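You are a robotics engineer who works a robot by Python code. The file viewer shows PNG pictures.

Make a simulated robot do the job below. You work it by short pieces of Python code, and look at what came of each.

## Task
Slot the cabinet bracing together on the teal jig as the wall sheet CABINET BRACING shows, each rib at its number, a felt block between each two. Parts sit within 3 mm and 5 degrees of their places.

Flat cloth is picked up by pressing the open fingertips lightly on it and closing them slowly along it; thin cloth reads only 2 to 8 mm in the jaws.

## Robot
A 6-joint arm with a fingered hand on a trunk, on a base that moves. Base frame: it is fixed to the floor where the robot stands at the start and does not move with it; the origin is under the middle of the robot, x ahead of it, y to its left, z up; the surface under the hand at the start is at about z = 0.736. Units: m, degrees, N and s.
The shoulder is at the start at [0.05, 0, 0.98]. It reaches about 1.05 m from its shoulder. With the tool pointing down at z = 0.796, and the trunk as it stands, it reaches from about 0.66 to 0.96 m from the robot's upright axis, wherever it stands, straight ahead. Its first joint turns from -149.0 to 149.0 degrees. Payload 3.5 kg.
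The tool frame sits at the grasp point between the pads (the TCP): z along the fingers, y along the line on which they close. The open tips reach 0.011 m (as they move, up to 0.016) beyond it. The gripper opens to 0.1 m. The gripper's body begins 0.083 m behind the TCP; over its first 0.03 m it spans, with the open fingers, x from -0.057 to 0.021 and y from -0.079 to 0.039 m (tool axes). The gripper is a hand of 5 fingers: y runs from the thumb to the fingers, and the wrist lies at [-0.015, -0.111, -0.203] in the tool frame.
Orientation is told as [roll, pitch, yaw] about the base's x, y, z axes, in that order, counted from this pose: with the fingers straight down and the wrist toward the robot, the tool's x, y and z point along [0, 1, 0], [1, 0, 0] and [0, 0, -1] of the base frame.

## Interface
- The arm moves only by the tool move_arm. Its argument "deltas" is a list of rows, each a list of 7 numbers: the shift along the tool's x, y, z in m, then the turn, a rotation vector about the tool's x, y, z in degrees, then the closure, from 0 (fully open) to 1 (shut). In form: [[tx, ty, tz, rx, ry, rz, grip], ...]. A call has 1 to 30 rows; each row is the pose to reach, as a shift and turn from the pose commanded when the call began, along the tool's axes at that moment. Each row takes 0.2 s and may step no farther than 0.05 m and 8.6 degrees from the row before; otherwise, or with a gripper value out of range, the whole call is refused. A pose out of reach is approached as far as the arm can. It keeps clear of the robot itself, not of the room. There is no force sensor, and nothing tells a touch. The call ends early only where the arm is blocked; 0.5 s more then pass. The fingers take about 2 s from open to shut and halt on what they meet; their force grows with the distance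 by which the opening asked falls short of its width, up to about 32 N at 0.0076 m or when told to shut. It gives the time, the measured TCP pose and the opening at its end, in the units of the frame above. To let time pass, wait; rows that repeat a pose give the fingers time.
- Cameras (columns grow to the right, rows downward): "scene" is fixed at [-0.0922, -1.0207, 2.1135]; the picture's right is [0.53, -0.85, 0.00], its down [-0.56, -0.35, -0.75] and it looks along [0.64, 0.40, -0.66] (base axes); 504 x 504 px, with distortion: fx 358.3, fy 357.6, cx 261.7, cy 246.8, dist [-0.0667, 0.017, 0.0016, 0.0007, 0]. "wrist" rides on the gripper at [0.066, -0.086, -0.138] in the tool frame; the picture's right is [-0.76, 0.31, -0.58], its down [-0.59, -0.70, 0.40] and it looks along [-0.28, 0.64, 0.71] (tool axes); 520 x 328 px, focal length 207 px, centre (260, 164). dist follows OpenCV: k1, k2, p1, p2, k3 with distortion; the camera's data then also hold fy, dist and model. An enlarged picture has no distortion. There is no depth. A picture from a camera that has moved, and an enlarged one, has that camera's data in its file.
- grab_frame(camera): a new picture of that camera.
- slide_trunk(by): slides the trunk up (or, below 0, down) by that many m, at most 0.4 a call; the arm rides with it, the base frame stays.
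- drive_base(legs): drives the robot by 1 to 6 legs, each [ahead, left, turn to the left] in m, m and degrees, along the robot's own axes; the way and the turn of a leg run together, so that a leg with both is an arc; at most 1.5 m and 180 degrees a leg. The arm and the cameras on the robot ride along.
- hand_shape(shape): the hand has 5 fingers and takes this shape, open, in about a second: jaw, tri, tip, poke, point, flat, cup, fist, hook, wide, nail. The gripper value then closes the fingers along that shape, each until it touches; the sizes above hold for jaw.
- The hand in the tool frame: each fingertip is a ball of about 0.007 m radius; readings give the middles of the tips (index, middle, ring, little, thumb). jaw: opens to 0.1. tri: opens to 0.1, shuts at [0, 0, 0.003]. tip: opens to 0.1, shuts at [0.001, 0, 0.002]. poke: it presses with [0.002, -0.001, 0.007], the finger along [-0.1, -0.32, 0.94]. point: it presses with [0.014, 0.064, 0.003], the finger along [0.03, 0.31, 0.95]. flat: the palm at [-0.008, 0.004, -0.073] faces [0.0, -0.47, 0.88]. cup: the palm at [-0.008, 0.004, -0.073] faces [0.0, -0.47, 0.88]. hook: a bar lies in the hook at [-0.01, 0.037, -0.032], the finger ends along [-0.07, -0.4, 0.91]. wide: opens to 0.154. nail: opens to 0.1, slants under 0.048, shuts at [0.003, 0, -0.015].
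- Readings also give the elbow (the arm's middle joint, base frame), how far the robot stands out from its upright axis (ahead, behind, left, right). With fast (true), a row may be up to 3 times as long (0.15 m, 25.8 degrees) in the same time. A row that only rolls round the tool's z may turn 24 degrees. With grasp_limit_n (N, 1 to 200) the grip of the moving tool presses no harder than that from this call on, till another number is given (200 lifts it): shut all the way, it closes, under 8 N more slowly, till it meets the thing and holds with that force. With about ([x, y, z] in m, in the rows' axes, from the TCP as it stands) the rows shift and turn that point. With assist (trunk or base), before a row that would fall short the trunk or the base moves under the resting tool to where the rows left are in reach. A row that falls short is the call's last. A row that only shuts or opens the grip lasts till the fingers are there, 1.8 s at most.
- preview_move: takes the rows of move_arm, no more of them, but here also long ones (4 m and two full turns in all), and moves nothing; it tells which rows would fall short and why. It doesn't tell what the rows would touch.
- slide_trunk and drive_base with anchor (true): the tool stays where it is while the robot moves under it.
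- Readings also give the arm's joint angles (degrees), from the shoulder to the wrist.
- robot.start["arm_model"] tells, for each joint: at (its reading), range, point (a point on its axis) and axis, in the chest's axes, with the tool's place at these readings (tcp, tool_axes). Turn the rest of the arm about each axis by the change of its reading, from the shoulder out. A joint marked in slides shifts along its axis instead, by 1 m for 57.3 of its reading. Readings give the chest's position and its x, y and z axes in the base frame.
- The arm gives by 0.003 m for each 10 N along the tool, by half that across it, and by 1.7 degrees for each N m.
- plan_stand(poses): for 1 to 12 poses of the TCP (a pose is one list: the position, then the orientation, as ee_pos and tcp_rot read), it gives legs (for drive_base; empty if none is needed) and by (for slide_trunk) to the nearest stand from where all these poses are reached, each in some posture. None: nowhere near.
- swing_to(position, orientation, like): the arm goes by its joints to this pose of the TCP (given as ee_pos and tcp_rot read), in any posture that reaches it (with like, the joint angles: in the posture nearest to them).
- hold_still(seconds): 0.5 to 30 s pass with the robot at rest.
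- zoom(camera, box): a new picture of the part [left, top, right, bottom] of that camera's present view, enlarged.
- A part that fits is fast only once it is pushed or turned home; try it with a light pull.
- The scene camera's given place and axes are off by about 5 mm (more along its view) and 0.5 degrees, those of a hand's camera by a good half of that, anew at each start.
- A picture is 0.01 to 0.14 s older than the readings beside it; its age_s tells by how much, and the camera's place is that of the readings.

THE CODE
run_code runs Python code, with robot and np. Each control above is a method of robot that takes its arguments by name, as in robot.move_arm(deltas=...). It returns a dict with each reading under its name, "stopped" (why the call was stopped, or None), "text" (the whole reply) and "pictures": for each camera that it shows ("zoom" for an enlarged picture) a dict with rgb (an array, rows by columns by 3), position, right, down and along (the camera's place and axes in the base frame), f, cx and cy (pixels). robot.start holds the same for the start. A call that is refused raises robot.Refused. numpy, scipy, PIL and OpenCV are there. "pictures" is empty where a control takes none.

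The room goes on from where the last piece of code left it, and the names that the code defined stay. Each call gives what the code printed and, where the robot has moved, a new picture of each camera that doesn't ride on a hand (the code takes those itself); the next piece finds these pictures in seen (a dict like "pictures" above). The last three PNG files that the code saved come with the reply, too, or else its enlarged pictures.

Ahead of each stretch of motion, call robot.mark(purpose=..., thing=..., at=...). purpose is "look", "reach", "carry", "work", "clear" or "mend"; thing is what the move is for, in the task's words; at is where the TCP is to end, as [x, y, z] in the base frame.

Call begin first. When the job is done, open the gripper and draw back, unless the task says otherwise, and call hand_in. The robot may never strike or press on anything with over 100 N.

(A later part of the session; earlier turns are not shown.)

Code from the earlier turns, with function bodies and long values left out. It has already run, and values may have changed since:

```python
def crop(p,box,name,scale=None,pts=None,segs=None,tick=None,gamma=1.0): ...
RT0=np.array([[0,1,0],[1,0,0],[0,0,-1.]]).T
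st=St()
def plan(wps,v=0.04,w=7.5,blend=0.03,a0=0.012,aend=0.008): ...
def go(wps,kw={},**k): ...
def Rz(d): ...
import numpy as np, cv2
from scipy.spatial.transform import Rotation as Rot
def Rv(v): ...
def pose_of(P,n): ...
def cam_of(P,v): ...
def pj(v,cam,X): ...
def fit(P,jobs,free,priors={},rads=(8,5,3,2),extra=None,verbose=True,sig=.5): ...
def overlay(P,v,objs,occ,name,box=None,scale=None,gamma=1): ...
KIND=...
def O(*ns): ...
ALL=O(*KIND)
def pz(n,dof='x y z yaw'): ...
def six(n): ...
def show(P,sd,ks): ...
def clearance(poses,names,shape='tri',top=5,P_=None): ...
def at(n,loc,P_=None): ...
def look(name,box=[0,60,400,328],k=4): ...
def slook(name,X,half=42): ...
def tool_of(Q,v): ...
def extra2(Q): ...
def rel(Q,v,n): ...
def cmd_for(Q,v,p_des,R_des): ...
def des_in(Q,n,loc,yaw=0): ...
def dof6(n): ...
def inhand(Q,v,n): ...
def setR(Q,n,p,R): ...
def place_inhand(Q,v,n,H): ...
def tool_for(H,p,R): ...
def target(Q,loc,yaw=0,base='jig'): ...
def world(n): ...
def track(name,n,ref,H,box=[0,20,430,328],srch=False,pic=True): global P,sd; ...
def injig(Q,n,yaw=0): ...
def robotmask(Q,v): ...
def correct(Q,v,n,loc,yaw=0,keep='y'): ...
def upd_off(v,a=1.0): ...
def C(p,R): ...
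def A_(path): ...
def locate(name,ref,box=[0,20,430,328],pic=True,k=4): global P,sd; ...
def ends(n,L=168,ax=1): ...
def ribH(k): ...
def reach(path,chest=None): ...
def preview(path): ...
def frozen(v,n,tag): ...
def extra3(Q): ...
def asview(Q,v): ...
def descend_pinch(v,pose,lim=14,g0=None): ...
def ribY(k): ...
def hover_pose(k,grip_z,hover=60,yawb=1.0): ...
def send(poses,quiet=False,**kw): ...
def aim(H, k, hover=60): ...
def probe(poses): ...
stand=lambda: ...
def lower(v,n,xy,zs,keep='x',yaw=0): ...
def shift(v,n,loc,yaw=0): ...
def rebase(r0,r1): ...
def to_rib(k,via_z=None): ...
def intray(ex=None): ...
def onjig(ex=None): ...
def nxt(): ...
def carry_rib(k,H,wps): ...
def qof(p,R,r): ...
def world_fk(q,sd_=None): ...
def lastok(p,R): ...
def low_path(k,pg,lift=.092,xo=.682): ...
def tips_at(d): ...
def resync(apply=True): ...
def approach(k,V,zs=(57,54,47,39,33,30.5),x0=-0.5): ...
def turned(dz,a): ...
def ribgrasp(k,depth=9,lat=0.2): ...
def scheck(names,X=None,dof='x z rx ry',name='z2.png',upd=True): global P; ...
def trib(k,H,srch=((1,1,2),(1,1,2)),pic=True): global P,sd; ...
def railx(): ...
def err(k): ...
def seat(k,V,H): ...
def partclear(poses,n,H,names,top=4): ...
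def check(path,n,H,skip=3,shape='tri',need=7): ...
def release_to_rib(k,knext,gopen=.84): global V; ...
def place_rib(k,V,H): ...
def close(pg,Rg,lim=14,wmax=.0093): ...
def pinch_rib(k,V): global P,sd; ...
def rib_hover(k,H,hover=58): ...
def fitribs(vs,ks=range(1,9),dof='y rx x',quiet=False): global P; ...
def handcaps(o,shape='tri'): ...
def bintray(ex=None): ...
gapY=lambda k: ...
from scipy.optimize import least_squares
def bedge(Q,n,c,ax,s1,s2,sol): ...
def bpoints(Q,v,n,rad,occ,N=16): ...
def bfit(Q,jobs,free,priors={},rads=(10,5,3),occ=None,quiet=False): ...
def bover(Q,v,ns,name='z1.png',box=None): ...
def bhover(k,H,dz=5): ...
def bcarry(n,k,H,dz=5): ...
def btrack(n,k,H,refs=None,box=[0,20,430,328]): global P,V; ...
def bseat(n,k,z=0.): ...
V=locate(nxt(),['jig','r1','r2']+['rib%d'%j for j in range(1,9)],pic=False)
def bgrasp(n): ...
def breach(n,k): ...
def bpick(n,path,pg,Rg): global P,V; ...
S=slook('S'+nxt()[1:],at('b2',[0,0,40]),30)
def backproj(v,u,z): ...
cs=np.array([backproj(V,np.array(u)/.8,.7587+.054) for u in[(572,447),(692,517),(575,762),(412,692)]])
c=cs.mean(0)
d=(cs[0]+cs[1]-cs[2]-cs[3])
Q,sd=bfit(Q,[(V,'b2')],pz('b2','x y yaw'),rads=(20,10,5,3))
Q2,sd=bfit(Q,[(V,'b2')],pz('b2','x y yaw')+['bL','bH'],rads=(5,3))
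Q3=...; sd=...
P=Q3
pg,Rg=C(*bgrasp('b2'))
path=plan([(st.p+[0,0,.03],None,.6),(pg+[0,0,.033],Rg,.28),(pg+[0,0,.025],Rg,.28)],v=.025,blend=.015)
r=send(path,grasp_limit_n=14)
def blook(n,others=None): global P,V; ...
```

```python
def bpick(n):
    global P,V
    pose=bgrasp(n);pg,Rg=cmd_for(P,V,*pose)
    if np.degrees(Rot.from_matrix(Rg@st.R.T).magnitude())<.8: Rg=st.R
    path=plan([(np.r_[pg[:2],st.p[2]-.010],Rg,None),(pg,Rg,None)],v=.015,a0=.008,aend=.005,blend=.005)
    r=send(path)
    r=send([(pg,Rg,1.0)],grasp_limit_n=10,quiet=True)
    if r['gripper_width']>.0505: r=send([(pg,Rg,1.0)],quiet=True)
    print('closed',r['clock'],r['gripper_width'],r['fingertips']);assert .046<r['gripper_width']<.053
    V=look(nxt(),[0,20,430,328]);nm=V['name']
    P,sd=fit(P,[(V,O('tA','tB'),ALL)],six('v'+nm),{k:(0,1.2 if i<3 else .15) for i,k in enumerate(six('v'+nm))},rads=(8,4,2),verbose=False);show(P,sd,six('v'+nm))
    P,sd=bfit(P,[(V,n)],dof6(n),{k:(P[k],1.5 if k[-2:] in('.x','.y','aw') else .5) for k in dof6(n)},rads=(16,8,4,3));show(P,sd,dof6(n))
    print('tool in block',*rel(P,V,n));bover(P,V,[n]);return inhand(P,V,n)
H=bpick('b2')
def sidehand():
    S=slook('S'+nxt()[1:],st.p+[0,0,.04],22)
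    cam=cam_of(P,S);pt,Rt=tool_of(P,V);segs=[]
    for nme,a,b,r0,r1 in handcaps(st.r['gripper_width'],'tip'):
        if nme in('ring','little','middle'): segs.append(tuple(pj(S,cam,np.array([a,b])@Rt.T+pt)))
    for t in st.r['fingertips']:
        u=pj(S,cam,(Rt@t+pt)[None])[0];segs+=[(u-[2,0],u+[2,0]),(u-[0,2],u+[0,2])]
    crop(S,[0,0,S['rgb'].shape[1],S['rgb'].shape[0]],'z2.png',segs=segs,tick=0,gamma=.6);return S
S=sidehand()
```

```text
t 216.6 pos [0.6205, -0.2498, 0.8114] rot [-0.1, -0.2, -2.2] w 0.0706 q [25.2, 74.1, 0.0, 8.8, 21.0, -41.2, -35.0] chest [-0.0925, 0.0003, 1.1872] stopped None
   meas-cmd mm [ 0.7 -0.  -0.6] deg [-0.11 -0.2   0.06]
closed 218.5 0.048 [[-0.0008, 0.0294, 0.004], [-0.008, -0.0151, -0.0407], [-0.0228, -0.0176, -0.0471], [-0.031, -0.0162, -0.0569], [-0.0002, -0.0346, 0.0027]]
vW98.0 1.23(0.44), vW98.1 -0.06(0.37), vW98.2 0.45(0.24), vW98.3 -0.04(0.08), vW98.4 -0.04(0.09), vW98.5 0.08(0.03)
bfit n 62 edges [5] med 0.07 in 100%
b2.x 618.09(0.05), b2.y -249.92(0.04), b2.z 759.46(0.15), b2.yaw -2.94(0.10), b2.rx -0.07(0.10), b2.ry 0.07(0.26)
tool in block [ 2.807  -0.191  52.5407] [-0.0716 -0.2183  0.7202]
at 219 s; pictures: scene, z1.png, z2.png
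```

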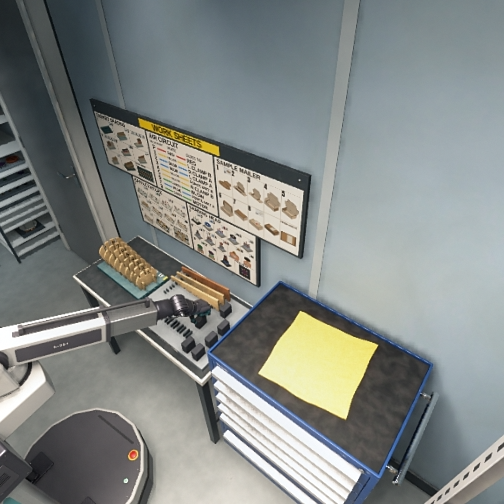

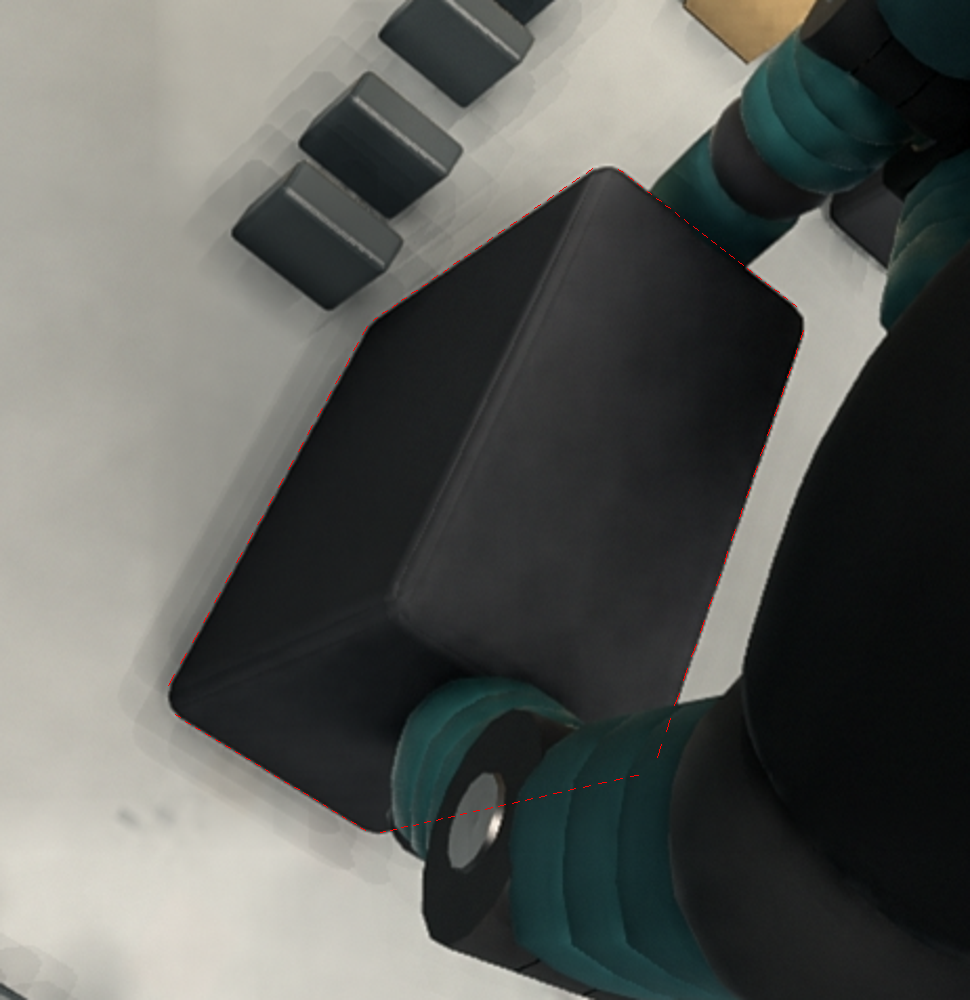

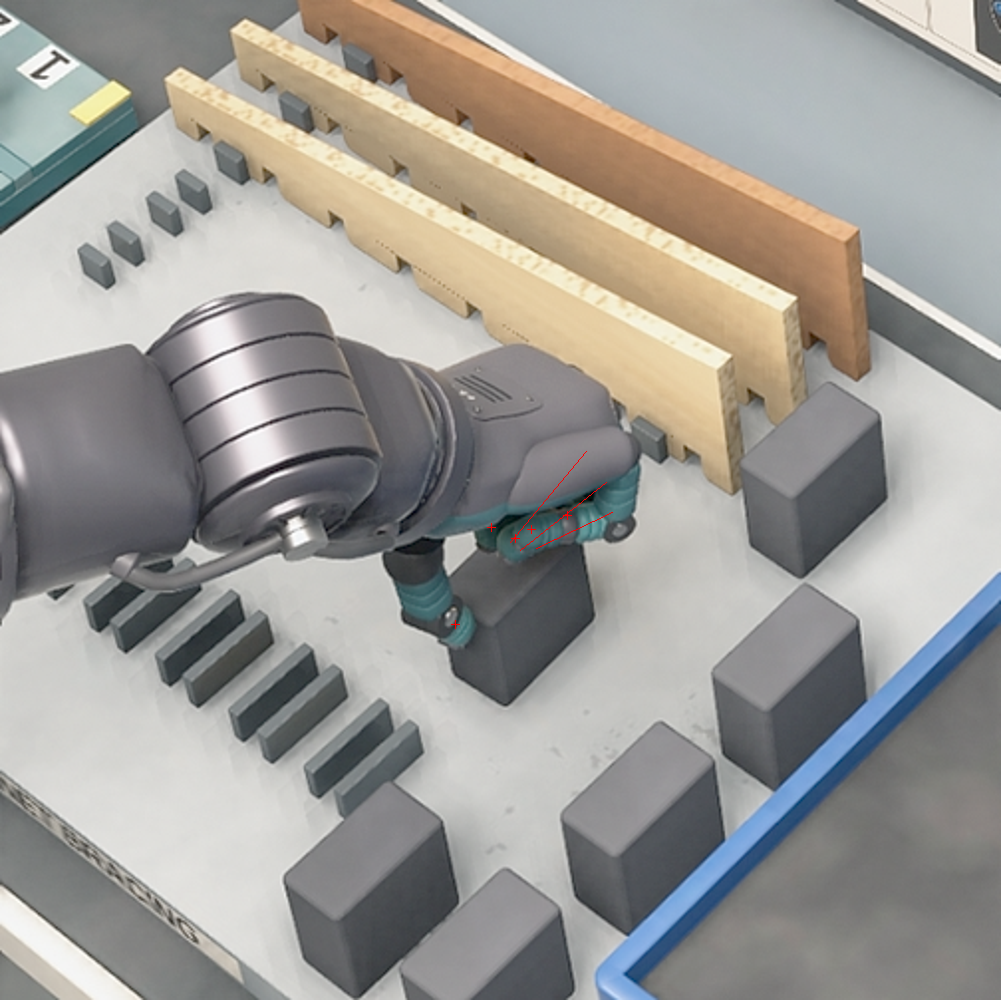

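```python
def bcarry(n,k,H,dz=5,up=.045):
    ph,Rh=bhover(k,H,dz);p0=st.p.copy()
    pm=target(P,[0,-185,0])[0];pm[2]=ph[2]+.012-.004*(k-1)
    pq=ph-pose_of(P,'jig')[1][:,1]*.012+[0,0,.010]
    path=plan([(p0+[0,0,up],None,None),(pm,Rh,None),(pq,Rh,None),(ph,Rh,None)],v=.045,blend=.035)
    check(path,n,H,skip=2,shape='tip',need=5)
    robot.mark(purpose='carry',thing='felt block',at=[float(x) for x in tool_for(H,*target(P,[0,gapY(k),ribH(k)-80]))[0]])
    return send(path)
r=bcarry('b2',7,H)
H=btrack('b2',7,H)
```

```text
20 rows
boom 0.584..0.762 (0.480..0.811), wrist bend 42..61 (115)
part clear mm: [('rib8', 5.5), ('rib7', 11.3), ('rib6', 22.0), ('rib5', 25.0)]
clear mm: [('rib8', 'index', 48.6), ('rib8', 'thumb', 49.1), ('rib7', 'thumb', 54.5), ('rib7', 'index', 55.2), ('rib6', 'thumb', 66.2)]
t 223.5 pos [0.7113, 0.4123, 0.9595] rot [0.1, -0.3, -6.6] w 0.0476 q [-32.7, 88.2, 0.0, 16.1, -26.0, -60.3, 46.7] chest [-0.0929, 0.0016, 1.1879] stopped None
   meas-cmd mm [ 0.9 -1.1 -0.2] deg [ 0.16 -0.1  -0.05]
vW100.0 0.59(0.24), vW100.1 1.83(0.19), vW100.2 0.81(0.14), vW100.3 0.01(0.04), vW100.4 -0.00(0.04), vW100.5 -0.00(0.02)
bfit n 58 edges [5] med 0.07 in 100%
b2.x 710.05(0.06), b2.y 414.17(0.05), b2.z 906.86(0.18), b2.yaw -7.08(0.11), b2.rx -0.34(0.12), b2.ry -0.63(0.32)
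tool in block [ 2.9819 -0.1129 52.1719] [0.3919 0.1787 0.4319]
block in gap [  3.1   0.6 146.8] [-0.34 -0.63  0.19]
rib7 [ 0.5 -0.3  0.3] [-0.47  0.   -0.  ] sd rx 0.08
rib8 [0.6 0.  0.3] [-0.13  0.   -0.  ] sd rx 0.05
at 224 s; pictures: scene, z2.png, z1.png
```

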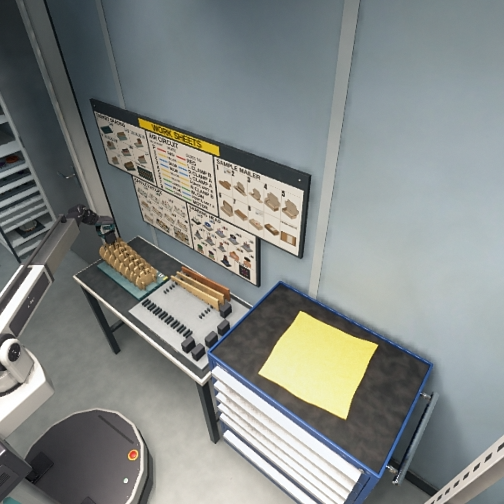

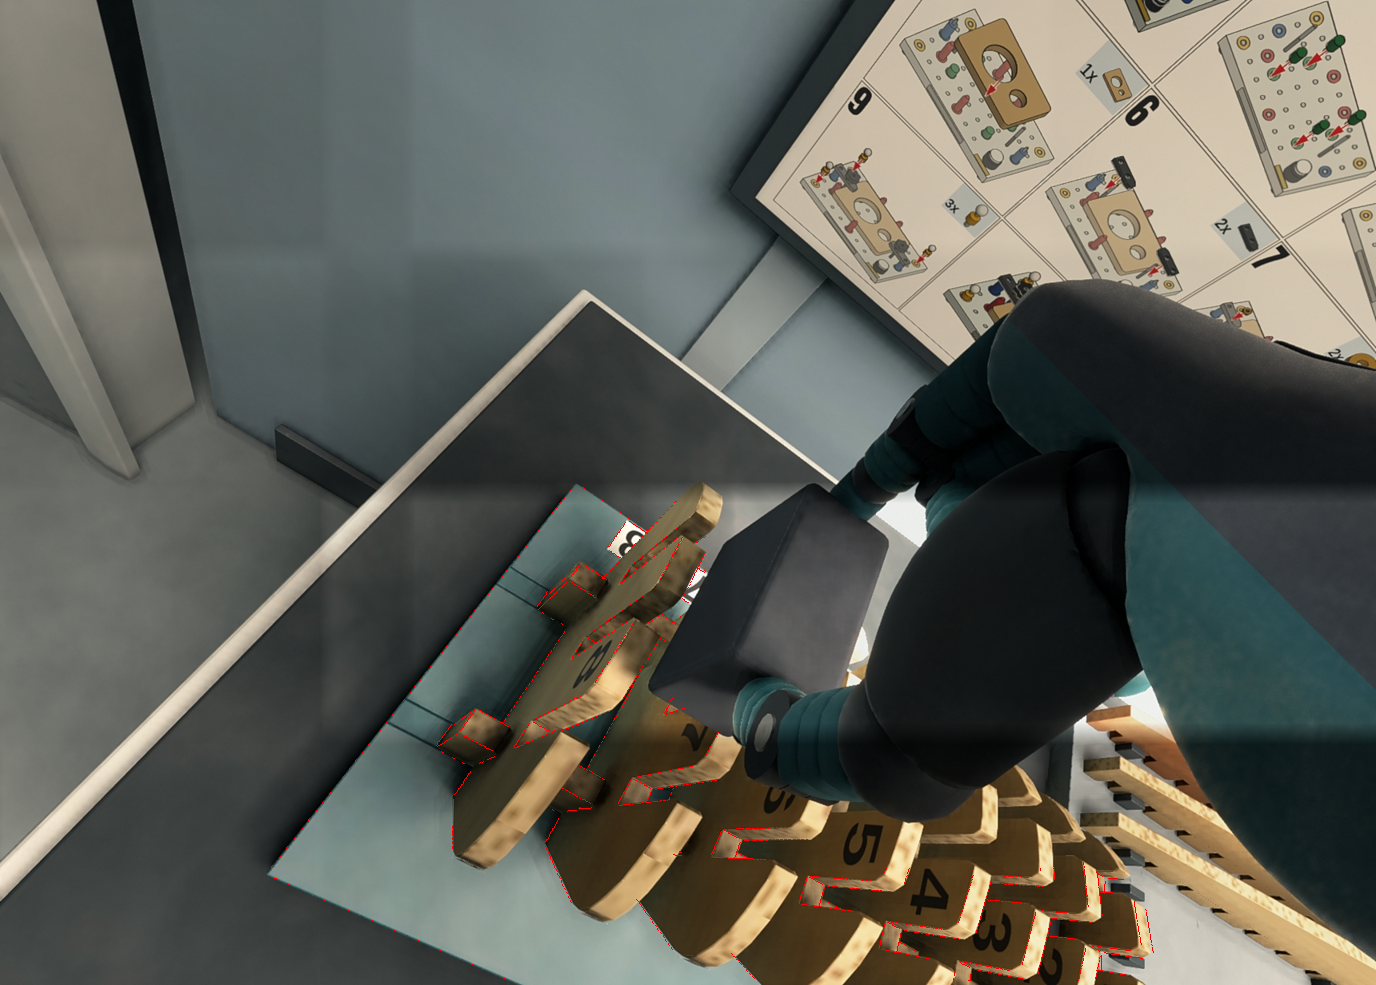

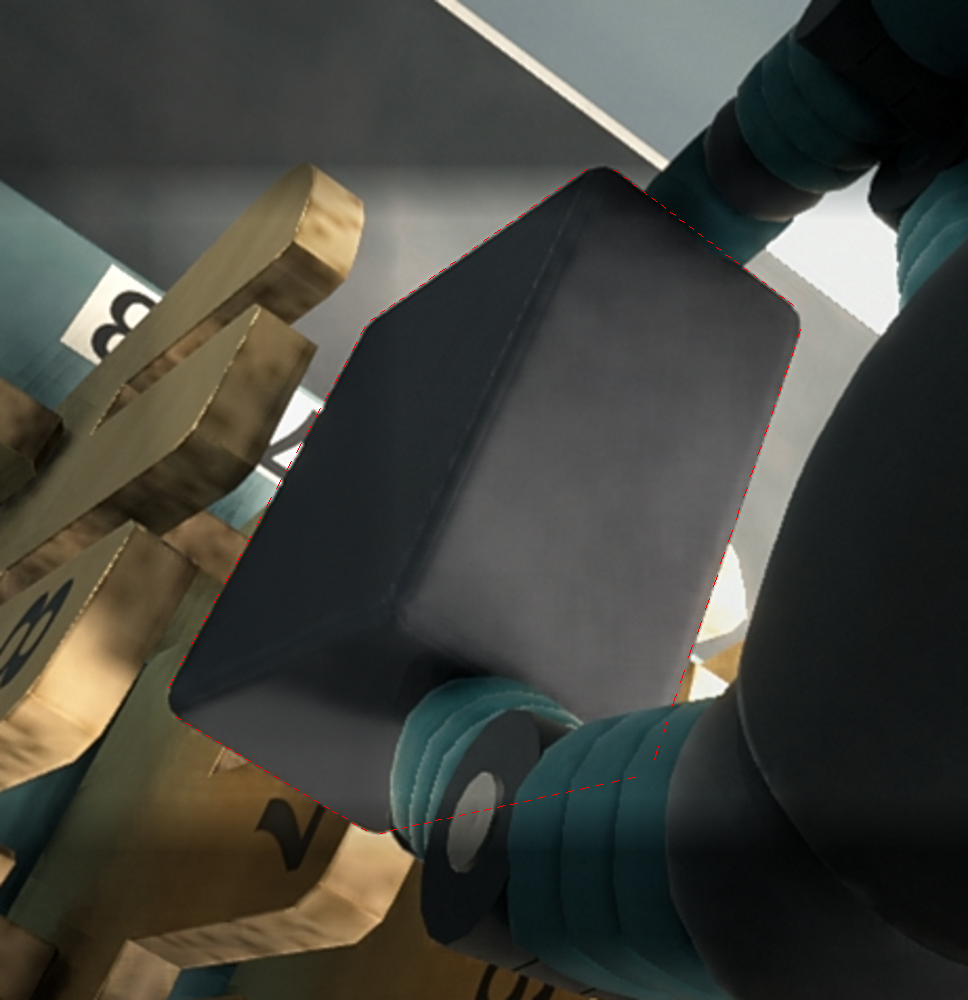

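```python
JREF=['jig','r1','r2']+['rib%d'%j for j in range(1,9)]
def bdown(n,k,H,y=0.3,dz=81,x=0.4,yin=None):
    global V
    z=ribH(k)-dz;p,R=shift(V,n,[x,gapY(k)+y,z]);wp=[(p,R,None)]
    if yin is not None: wp=[(shift(V,n,[x,gapY(k)+yin,ribH(k+1)+.5])[0],R,None)]+wp
    r=go(wp,v=.022,a0=.008,aend=.005,blend=.004);print(r['fingertips'])
    V=locate(nxt(),JREF,pic=False);place_inhand(P,V,n,H);pos,e=injig(P,n);print('block in gap',(pos-[0,gapY(k),0]).round(1),e.round(2))
    fitribs([V],[j for j in (k,k+1,k+2) if j<9],dof='y rx');bover(P,V,[n])
bdown('b2',7,H,y=.5)
```

```text
STOPPED clock: 225.4
ee_pos: [0.711, 0.4123, 0.8906]
tcp_rot: [0.4, -0.8, -6.4]
gripper_width: 0.0479
shape: tip
fingertips: [[0.0011, 0.0311, 0.0041], [-0.0077, -0.0156, -0.0488], [-0.0226, -0.019, -0.0547], [-0.0316, -0.0167, -0.0622], [0.0014, -0.0335, 0.0031]]
joint angles: [-32.8, 82.6, 0.0, 16.5, -27.7, -54.9, 49.7]
elbow: [0.5159, 0.3571, 1.1013]
joints allow a turn about the tool's z of: [30.0, -80.0]
trunk travel left (down, up): [-0.682, 0.028]
robot x, y, heading: [-0.0917, -0.0008, -0.2]
stands out: [0.845, 0.314, 0.511, 0.31]
chest position: [-0.0964, -0.0002, 1.1876]
chest axes: [[1.0, -0.0027, 0.0041], [0.0027, 1.0, 0.0005], [-0.0041, -0.0005, 1.0]]
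Traceback (most recent call last):
  File "code111", line 9, in <module>
    bdown('b2',7,H,y=.5)
    ~~~~~^^^^^^^^^^^^^^^
  File "code111", line 6, in bdown
    r=go(wp,v=.022,a0=.008,aend=.005,blend=.004);print(r['fingertips'])
  File "code13", line 39, in go
    def go(wps,kw={},**k): return send(plan(wps,**k),**kw)
                                  ~~~~^^^^^^^^^^^^^^^^^^^^
  File "code42", line 11, in send
    print('STOPPED',r['text']); st.p,st.R=tool(r); raise RuntimeError('stopped')
                                                   ^^^^^^^^^^^^^^^^^^^^^^^^^^^^^
RuntimeError: stopped
at 225 s; pictures: scene
```

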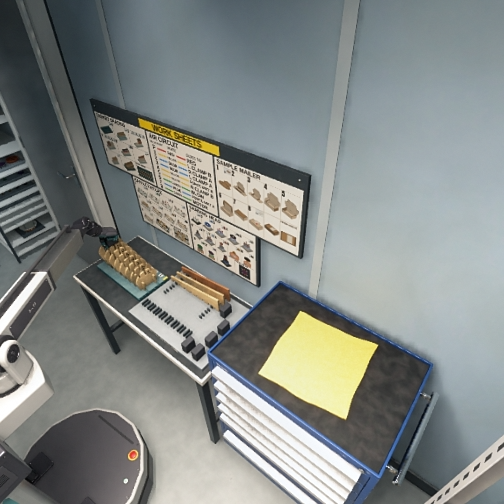

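```python
pc,Rc=shift(V,'b2',[.4,gapY(7)+.5,ribH(7)-81]);print(pc)
st.p,st.R=pc,Rc
V0=V
V=look(nxt(),[100,60,400,328],3)
S=slook('S'+nxt()[1:],at('jig',[0,126,130]),22)
robot.mark(purpose='mend',thing='felt block',at=[float(x) for x in pc+[0,0,.032]])
r=send([(pc+[0,0,.02],Rc,1.),(pc+[0,0,.032],Rc,1.)])
print(r['text'])
place_inhand(P,V,'b2',H)
overlay(P,V,O(*JREF,'b2'),ALL,'z1.png',box=[0,0,V['rgb'].shape[1],V['rgb'].shape[0]],scale=1.3)
crop(S,[0,0,S['rgb'].shape[1],S['rgb'].shape[0]],'z2.png',segs=[],tick=0,gamma=.6)
```

```text
[0.7078 0.4137 0.8685]
t 226.3 pos [0.7073, 0.4154, 0.9003] rot [-0.2, -0.3, -6.5] w 0.047 q [-33.0, 83.7, 0.0, 16.2, -27.4, -56.6, 49.0] chest [-0.0919, 0.002, 1.1862] stopped None
   meas-cmd mm [-0.5  1.7 -0.2] deg [-0.14 -0.07  0.05]
clock: 226.3
ee_pos: [0.7073, 0.4154, 0.9003]
tcp_rot: [-0.2, -0.3, -6.5]
gripper_width: 0.047
shape: tip
fingertips: [[0.0004, 0.0292, 0.0042], [-0.0082, -0.0154, -0.0496], [-0.0226, -0.019, -0.0547], [-0.0316, -0.0167, -0.0622], [0.0, -0.0344, 0.0032]]
joint angles: [-33.0, 83.7, 0.0, 16.2, -27.4, -56.6, 49.0]
elbow: [0.5119, 0.3561, 1.1132]
joints allow a turn about the tool's z of: [30.0, -90.0]
trunk travel left (down, up): [-0.682, 0.028]
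robot x, y, heading: [-0.0917, -0.0007, -0.1]
stands out: [0.842, 0.314, 0.513, 0.31]
chest position: [-0.0919, 0.002, 1.1862]
chest axes: [[1.0, -0.0023, 0.0005], [0.0023, 1.0, -0.0015], [-0.0005, 0.0015, 1.0]]
at 226 s; pictures: scene, z1.png, z2.png
```

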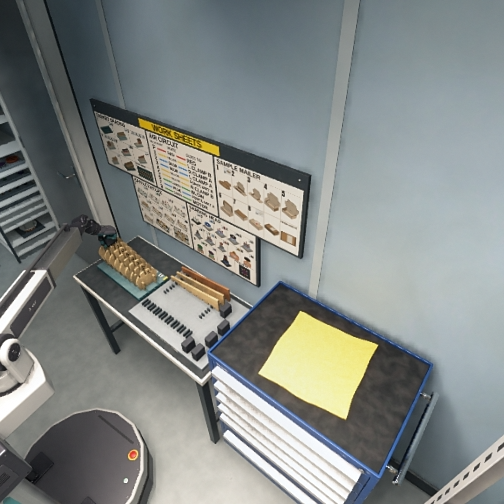

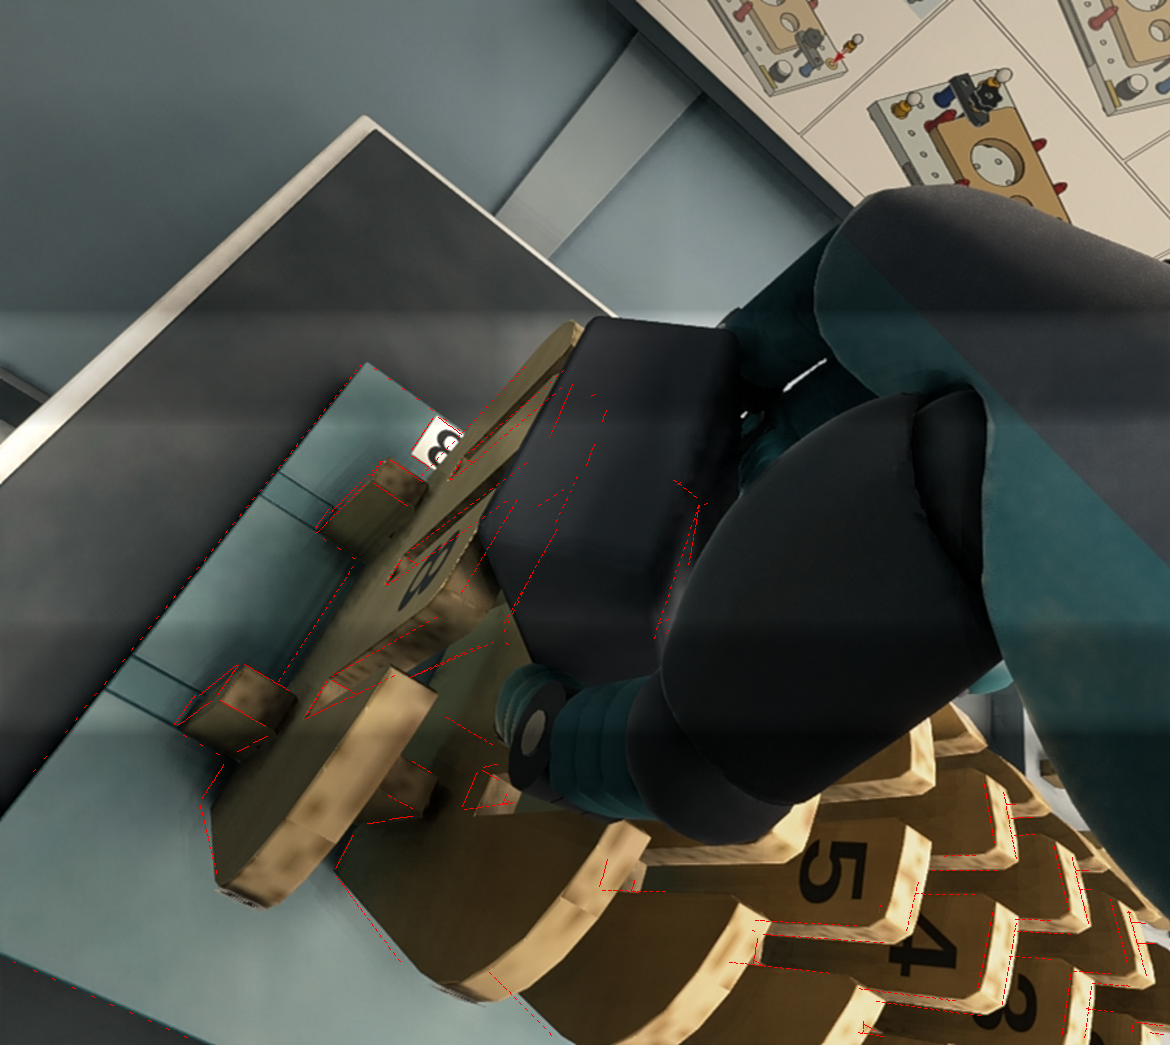

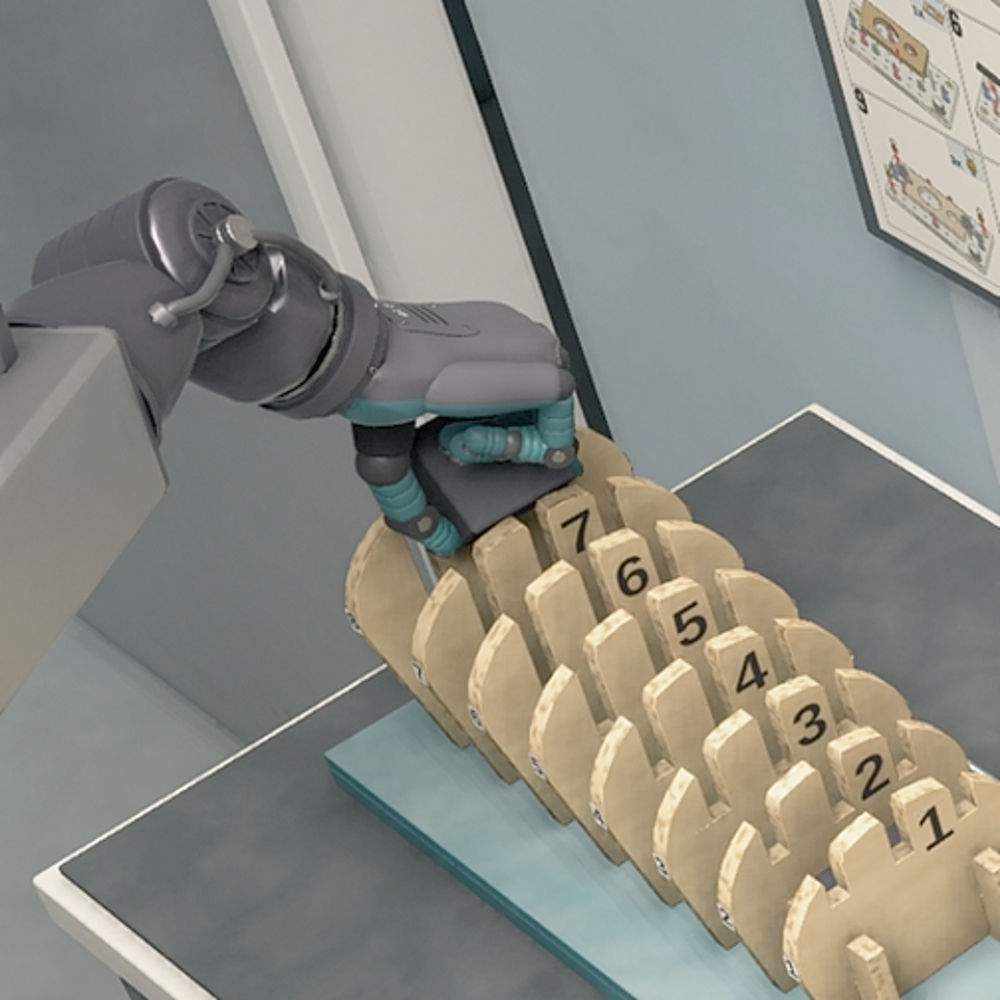

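```python
V=look(nxt(),[0,20,430,328])
Q=dict(P);place_inhand(Q,V,'b2',H)
pt,Rt=tool_of(Q,V)
best=None
for th in(100,110,120,130,140):
    Rr=Rot.from_rotvec([0,np.radians(th),0]).as_matrix();piv=np.array([0,0,.004])
    Hn=(Rr@(H[0]-piv)+piv,Rr@H[1]);Q2=dict(P);place_inhand(Q2,V,'b2',Hn)
    cam=cam_of(Q2,V);p,R=pose_of(Q2,'b2')
    print(th,pj(V,cam,np.array([p+R@np.array([a*26.6,b*14.7,c*54.5])/1000 for a in(-1,1) for b in(-1,1) for c in(0,1)])).round(0).tolist())
crop(V,[600,350,1400,1050],'z1.png',segs=[],gamma=.5)
S=slook('S'+nxt()[1:],at('jig',[0,126,130]),22)
crop(S,[0,0,S['rgb'].shape[1],S['rgb'].shape[0]],'z2.png',segs=[],tick=0,gamma=.6)
```

```text
100 [[719.0, 726.0], [939.0, 885.0], [804.0, 691.0], [1042.0, 876.0], [858.0, 524.0], [1026.0, 677.0], [942.0, 471.0], [1118.0, 647.0]]
110 [[732.0, 711.0], [928.0, 879.0], [850.0, 693.0], [1046.0, 883.0], [874.0, 504.0], [1016.0, 671.0], [981.0, 467.0], [1120.0, 655.0]]
120 [[756.0, 700.0], [917.0, 872.0], [903.0, 702.0], [1048.0, 890.0], [897.0, 487.0], [1007.0, 664.0], [1024.0, 469.0], [1120.0, 663.0]]
130 [[788.0, 693.0], [907.0, 865.0], [961.0, 718.0], [1046.0, 896.0], [927.0, 475.0], [999.0, 657.0], [1070.0, 478.0], [1118.0, 670.0]]
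140 [[831.0, 693.0], [899.0, 858.0], [1020.0, 740.0], [1043.0, 901.0], [964.0, 468.0], [993.0, 649.0], [1116.0, 493.0], [1114.0, 676.0]]
at 226 s; pictures: z1.png, z2.png
```

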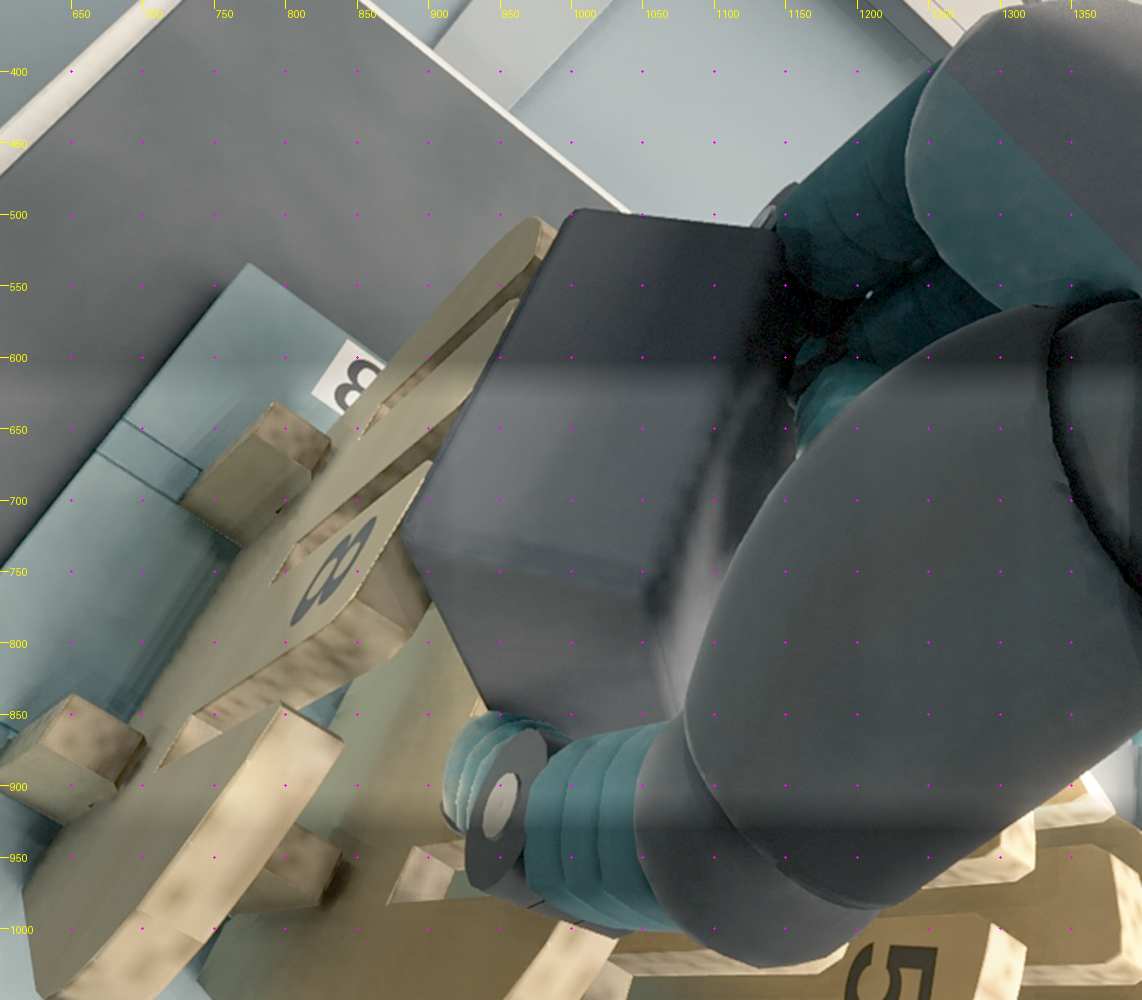

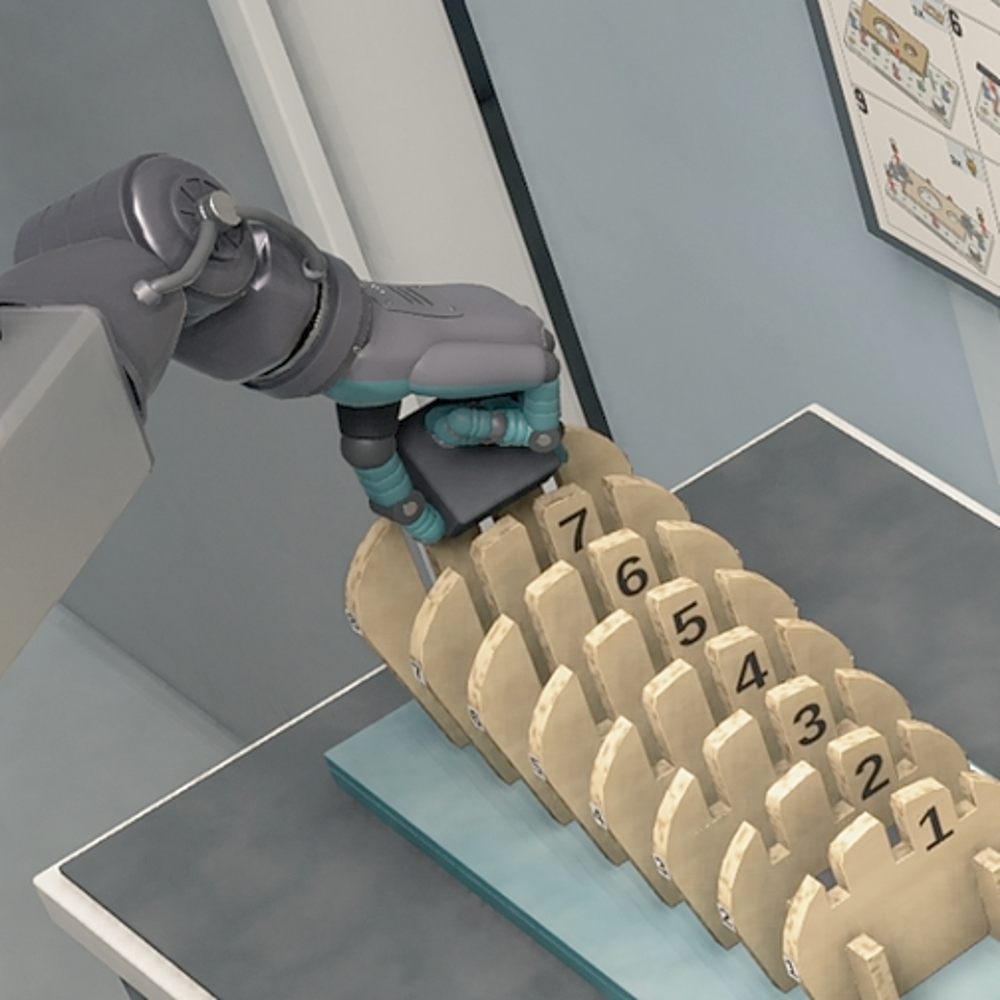

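```python
nm=V['name']
Rr=Rot.from_rotvec([0,np.radians(145),0]).as_matrix();piv=np.array([0,0,.004]);Hn=(Rr@(H[0]-piv)+piv,Rr@H[1]);place_inhand(P,V,'b2',Hn)
P,sd=fit(P,[(V,O('jig','r1','r2','rib8','rib7','rib6','rib5','rib4'),ALL)],six('v'+nm),{k_:(0,1.5 if i<3 else .25) for i,k_ in enumerate(six('v'+nm))},rads=(12,8,4,2));show(P,sd,six('v'+nm))
place_inhand(P,V,'b2',Hn);cam=cam_of(P,V);p0,R0=pose_of(P,'b2')
Xc=np.array([[-1,-1,0],[1,-1,0],[1,1,0],[-1,1,0]])*[25.8,13.9,0]/1000+[0,0,.0008];U=np.array([[882,727],[999,495],[1146,511],[1052,765]])
def f(x): return np.r_[(pj(V,cam,Xc@(Rot.from_rotvec(x[3:]).as_matrix()@R0).T+p0+x[:3])-U).ravel()/3,x[:3]/.01,x[3:]/.2]
s=least_squares(f,np.zeros(6));print(s.x,s.fun.round(1))
Q=dict(P);setR(Q,'b2',p0+s.x[:3],Rot.from_rotvec(s.x[3:]).as_matrix()@R0)
print([Q[k] for k in dof6('b2')]);print(pose_of(Q,'b2')[1].round(2),(Rot.from_rotvec(s.x[3:]).as_matrix()@R0).round(2))
bover(Q,V,['b2'])
print('tool in block',rel(Q,V,'b2'))
fitribs([V],[5,6,7,8],dof='y rx')
```

```text
W103/jig 70/71 med 0.20 in 99%; W103/r1 24/28 med 0.97 in 50%; W103/r2 34/43 med 1.05 in 47%; W103/rib8 72/113 med 0.88 in 53%; W103/rib7 14/43 med 0.94 in 50%; W103/rib6 9/21 med 1.76 in 33%; W103/rib5 28/33 med 1.85 in 36%; W103/rib4 67/70 med 0.21 in 91%
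vW103.0 1.82(0.29), vW103.1 0.47(0.23), vW103.2 0.99(0.15), vW103.3 -0.13(0.05), vW103.4 -0.42(0.06), vW103.5 0.35(0.03)
[-0.0009 -0.0033 -0.0016 -0.1925 -0.0386  0.0177] [-0.3 -0.1  0.5 -0.  -0.6 -0.1  0.3  0.2 -0.1 -0.3 -0.2 -1.  -0.2  0.1]
[np.float64(707.7147391229756), np.float64(437.6448828806347), np.float64(934.1641198927618), np.float64(1.823982651371526), np.float64(133.78683161119733), np.float64(-9.47926089622427)]
[[ 0.99 -0.1  -0.03]
 [-0.09 -0.69 -0.72]
 [ 0.05  0.72 -0.7 ]] [[ 0.99 -0.1  -0.03]
 [-0.09 -0.69 -0.72]
 [ 0.05  0.72 -0.7 ]]
tool in block (array([ 0.9515, -7.455 , 41.0942]), array([-133.8692,   -3.1261,   -0.9604]))
rib5 [ 0.5 -0.1  0.3] [0.46 0.   0.  ] sd rx 0.15
rib6 [ 0.3 -0.3  0.3] [ 0.58  0.   -0.  ] sd rx 0.28
rib7 [0.4 0.3 0.3] [ 2.05  0.   -0.  ] sd rx 0.19
rib8 [ 0.7 -0.8  0.3] [-1.08  0.   -0.  ] sd rx 0.06
at 226 s; pictures: z1.png
```

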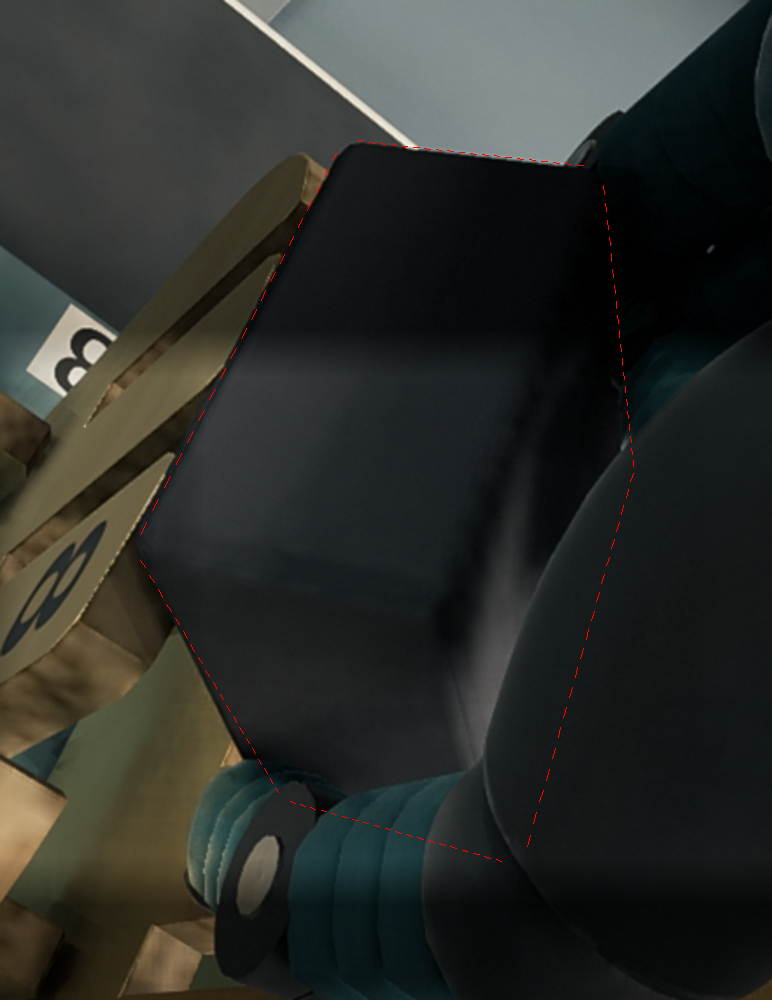

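```python
P=Q
P,sd=fit(P,[(V,O('jig'),ALL)],six('v'+nm),{k_:(0,1.2 if i<3 else .15) for i,k_ in enumerate(six('v'+nm))},rads=(8,4,2));show(P,sd,six('v'+nm))
fitribs([V],[4,5,6,7,8],dof='y rx')
cam=cam_of(P,V);p0,R0=pose_of(P,'b2')
Xc=np.array([[-1,-1,0],[1,-1,0],[1,1,0],[-1,1,0]])*[25.8,13.9,0]/1000+[0,0,.0008]
def f(x):
    Rn=Rot.from_rotvec(x[3:]).as_matrix()@R0;u=pj(V,cam,Xc@Rn.T+p0+x[:3]);e=pj(V,cam,np.array([[-25.8,-14.2,0],[-25.8,-14.2,50]])/1000@Rn.T+p0+x[:3]);d=e[1]-e[0];d/=np.linalg.norm(d);q=np.array([941,846])-e[0]
    return np.r_[(u-U).ravel()/3,(d[0]*q[1]-d[1]*q[0])/1.5,x[:3]/.01,x[3:]/.2]
s=least_squares(f,np.zeros(6));print(s.fun.round(1));setR(P,'b2',p0+s.x[:3],Rot.from_rotvec(s.x[3:]).as_matrix()@R0)
print('tool in block',rel(P,V,'b2'));Hx=inhand(P,V,'b2')
# the same block, told upside down (its old top is the new bottom)
Rx=np.diag([1.,-1,-1]);Hu=(Hx[0]+Hx[1]@[0,0,P['bH']/1000],Hx[1]@Rx);place_inhand(P,V,'b2',Hu);print(rel(P,V,'b2'),pose_of(P,'b2')[1].round(2))
spot=np.array([.640,-.085,.7587]);Rb=Rz(-6.3)@Rot.from_euler('x',-2,degrees=True).as_matrix()
ps,Rs=C(*tool_for(Hu,spot+[0,0,.012],Rb));print(ps,Rot.from_matrix(Rs@RT0.T).as_euler('xyz',degrees=True))
path=plan([(st.p+[0,0,.04],None,None),(np.r_[target(P,[0,-170,0])[0][:2],.925],None,None),(ps+[0,0.01,.05],Rs,None),(ps,Rs,None)],v=.04,w=6.5,blend=.035)
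check(path,'b2',Hu,skip=2,shape='tip',need=5);preview(path)
p,R=tool_for(Hu,spot,Rb)
print([(c[0],round(1000*min((R@c[1]+p)[2]-c[3]-.7587,(R@c[2]+p)[2]-c[4]-.7587),1)) for c in handcaps(.048,'tip')])
```

```text
W103/jig 69/71 med 0.09 in 99%
vW103.0 -0.49(0.64), vW103.1 0.29(0.65), vW103.2 -0.01(0.30), vW103.3 -0.07(0.11), vW103.4 -0.00(0.12), vW103.5 0.05(0.10)
rib4 [ 0.1 -0.3  0.3] [ 0.  0. -0.] sd rx 0.15
rib5 [ 0.5 -0.1  0.3] [0.64 0.   0.  ] sd rx 0.15
rib6 [ 0.3 -0.   0.3] [ 0.6  0.  -0. ] sd rx 0.25
rib7 [0.4 0.5 0.3] [ 0.43  0.   -0.  ] sd rx 0.26
rib8 [ 0.7 -0.3  0.3] [-0.99  0.   -0.  ] sd rx 0.08
[-1.1 -0.4  0.2  0.  -0.4  0.5  0.8  0.2  0.3 -0.1  0.2  0.1  0.1  0.1 -0. ]
tool in block (array([ 2.5335, -7.1477, 42.1905]), array([-134.902 ,   -1.9929,   -0.5352]))
(array([ 2.5335,  7.1477, 12.3213]), array([45.098 ,  1.9929,  0.5352])) [[ 0.99  0.09  0.04]
 [-0.1   0.7   0.71]
 [ 0.04 -0.71  0.7 ]]
[ 0.6438 -0.0778  0.7823] [43.0969  2.0104 -5.8347]
19 rows
boom 0.594..0.761 (0.480..0.811), wrist bend 43..59 (115)
part clear mm: [('rib7', 32.8), ('rib6', 32.9), ('rib5', 36.7), ('rib4', 40.6)]
clear mm: [('rib7', 'index', 33.0), ('rib7', 'thumb', 33.5), ('rib6', 'index', 36.2), ('rib6', 'thumb', 36.5), ('rib5', 'index', 39.8)]
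every row is in reach
[('thumb', np.float64(3.0)), ('thumb1', np.float64(17.2)), ('thenar', np.float64(36.2)), ('index', np.float64(2.3)), ('index1', np.float64(32.2)), ('middle', np.float64(17.9)), ('middle1', np.float64(19.8)), ('ring', np.float64(11.3)), ('little', np.float64(6.4)), ('palm', np.float64(27.3)), ('palm', np.float64(41.0)), ('palm', np.float64(54.6)), ('palm', np.float64(64.9)), ('wrist', np.float64(68.7)), ('camera', np.float64(125.0))]
at 226 s; pictures: scene
```

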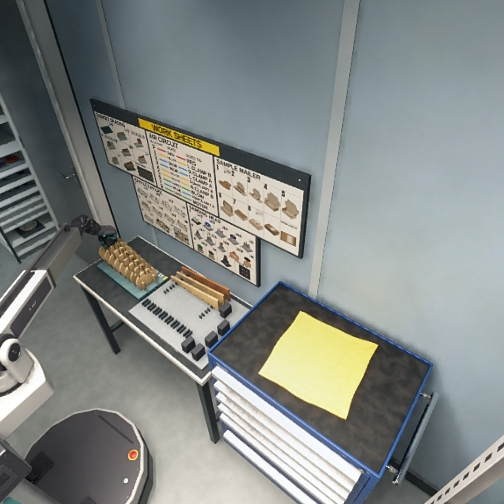

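```python
robot.mark(purpose='mend',thing='felt block',at=[float(x) for x in ps-[0,0,.012]])
r=send(path);print(r['fingertips'])
V=look(nxt(),[0,20,430,328]);place_inhand(P,V,'b2',Hu)
bover(P,V,['b2'],box=[400,200,1500,1150])
S=slook('S'+nxt()[1:],st.p+[0,0,.03],22)
bover(P,S,['b2'],'z2.png',box=[0,0,S['rgb'].shape[1],S['rgb'].shape[0]])
```

```text
t 230.9 pos [0.6434, -0.0799, 0.7833] rot [42.8, 2.1, -5.9] w 0.047 q [20.9, 66.6, 0.0, 10.2, 60.0, -51.2, -32.9] chest [-0.0927, -0.0, 1.1864] stopped None
   meas-cmd mm [-0.4 -2.1  1. ] deg [-0.29  0.12 -0.05]
[[0.0004, 0.0292, 0.0042], [-0.0082, -0.0154, -0.0496], [-0.0226, -0.019, -0.0547], [-0.0316, -0.0167, -0.0622], [0.0017, -0.0348, 0.0029]]
at 231 s; pictures: scene, z1.png, z2.png
```

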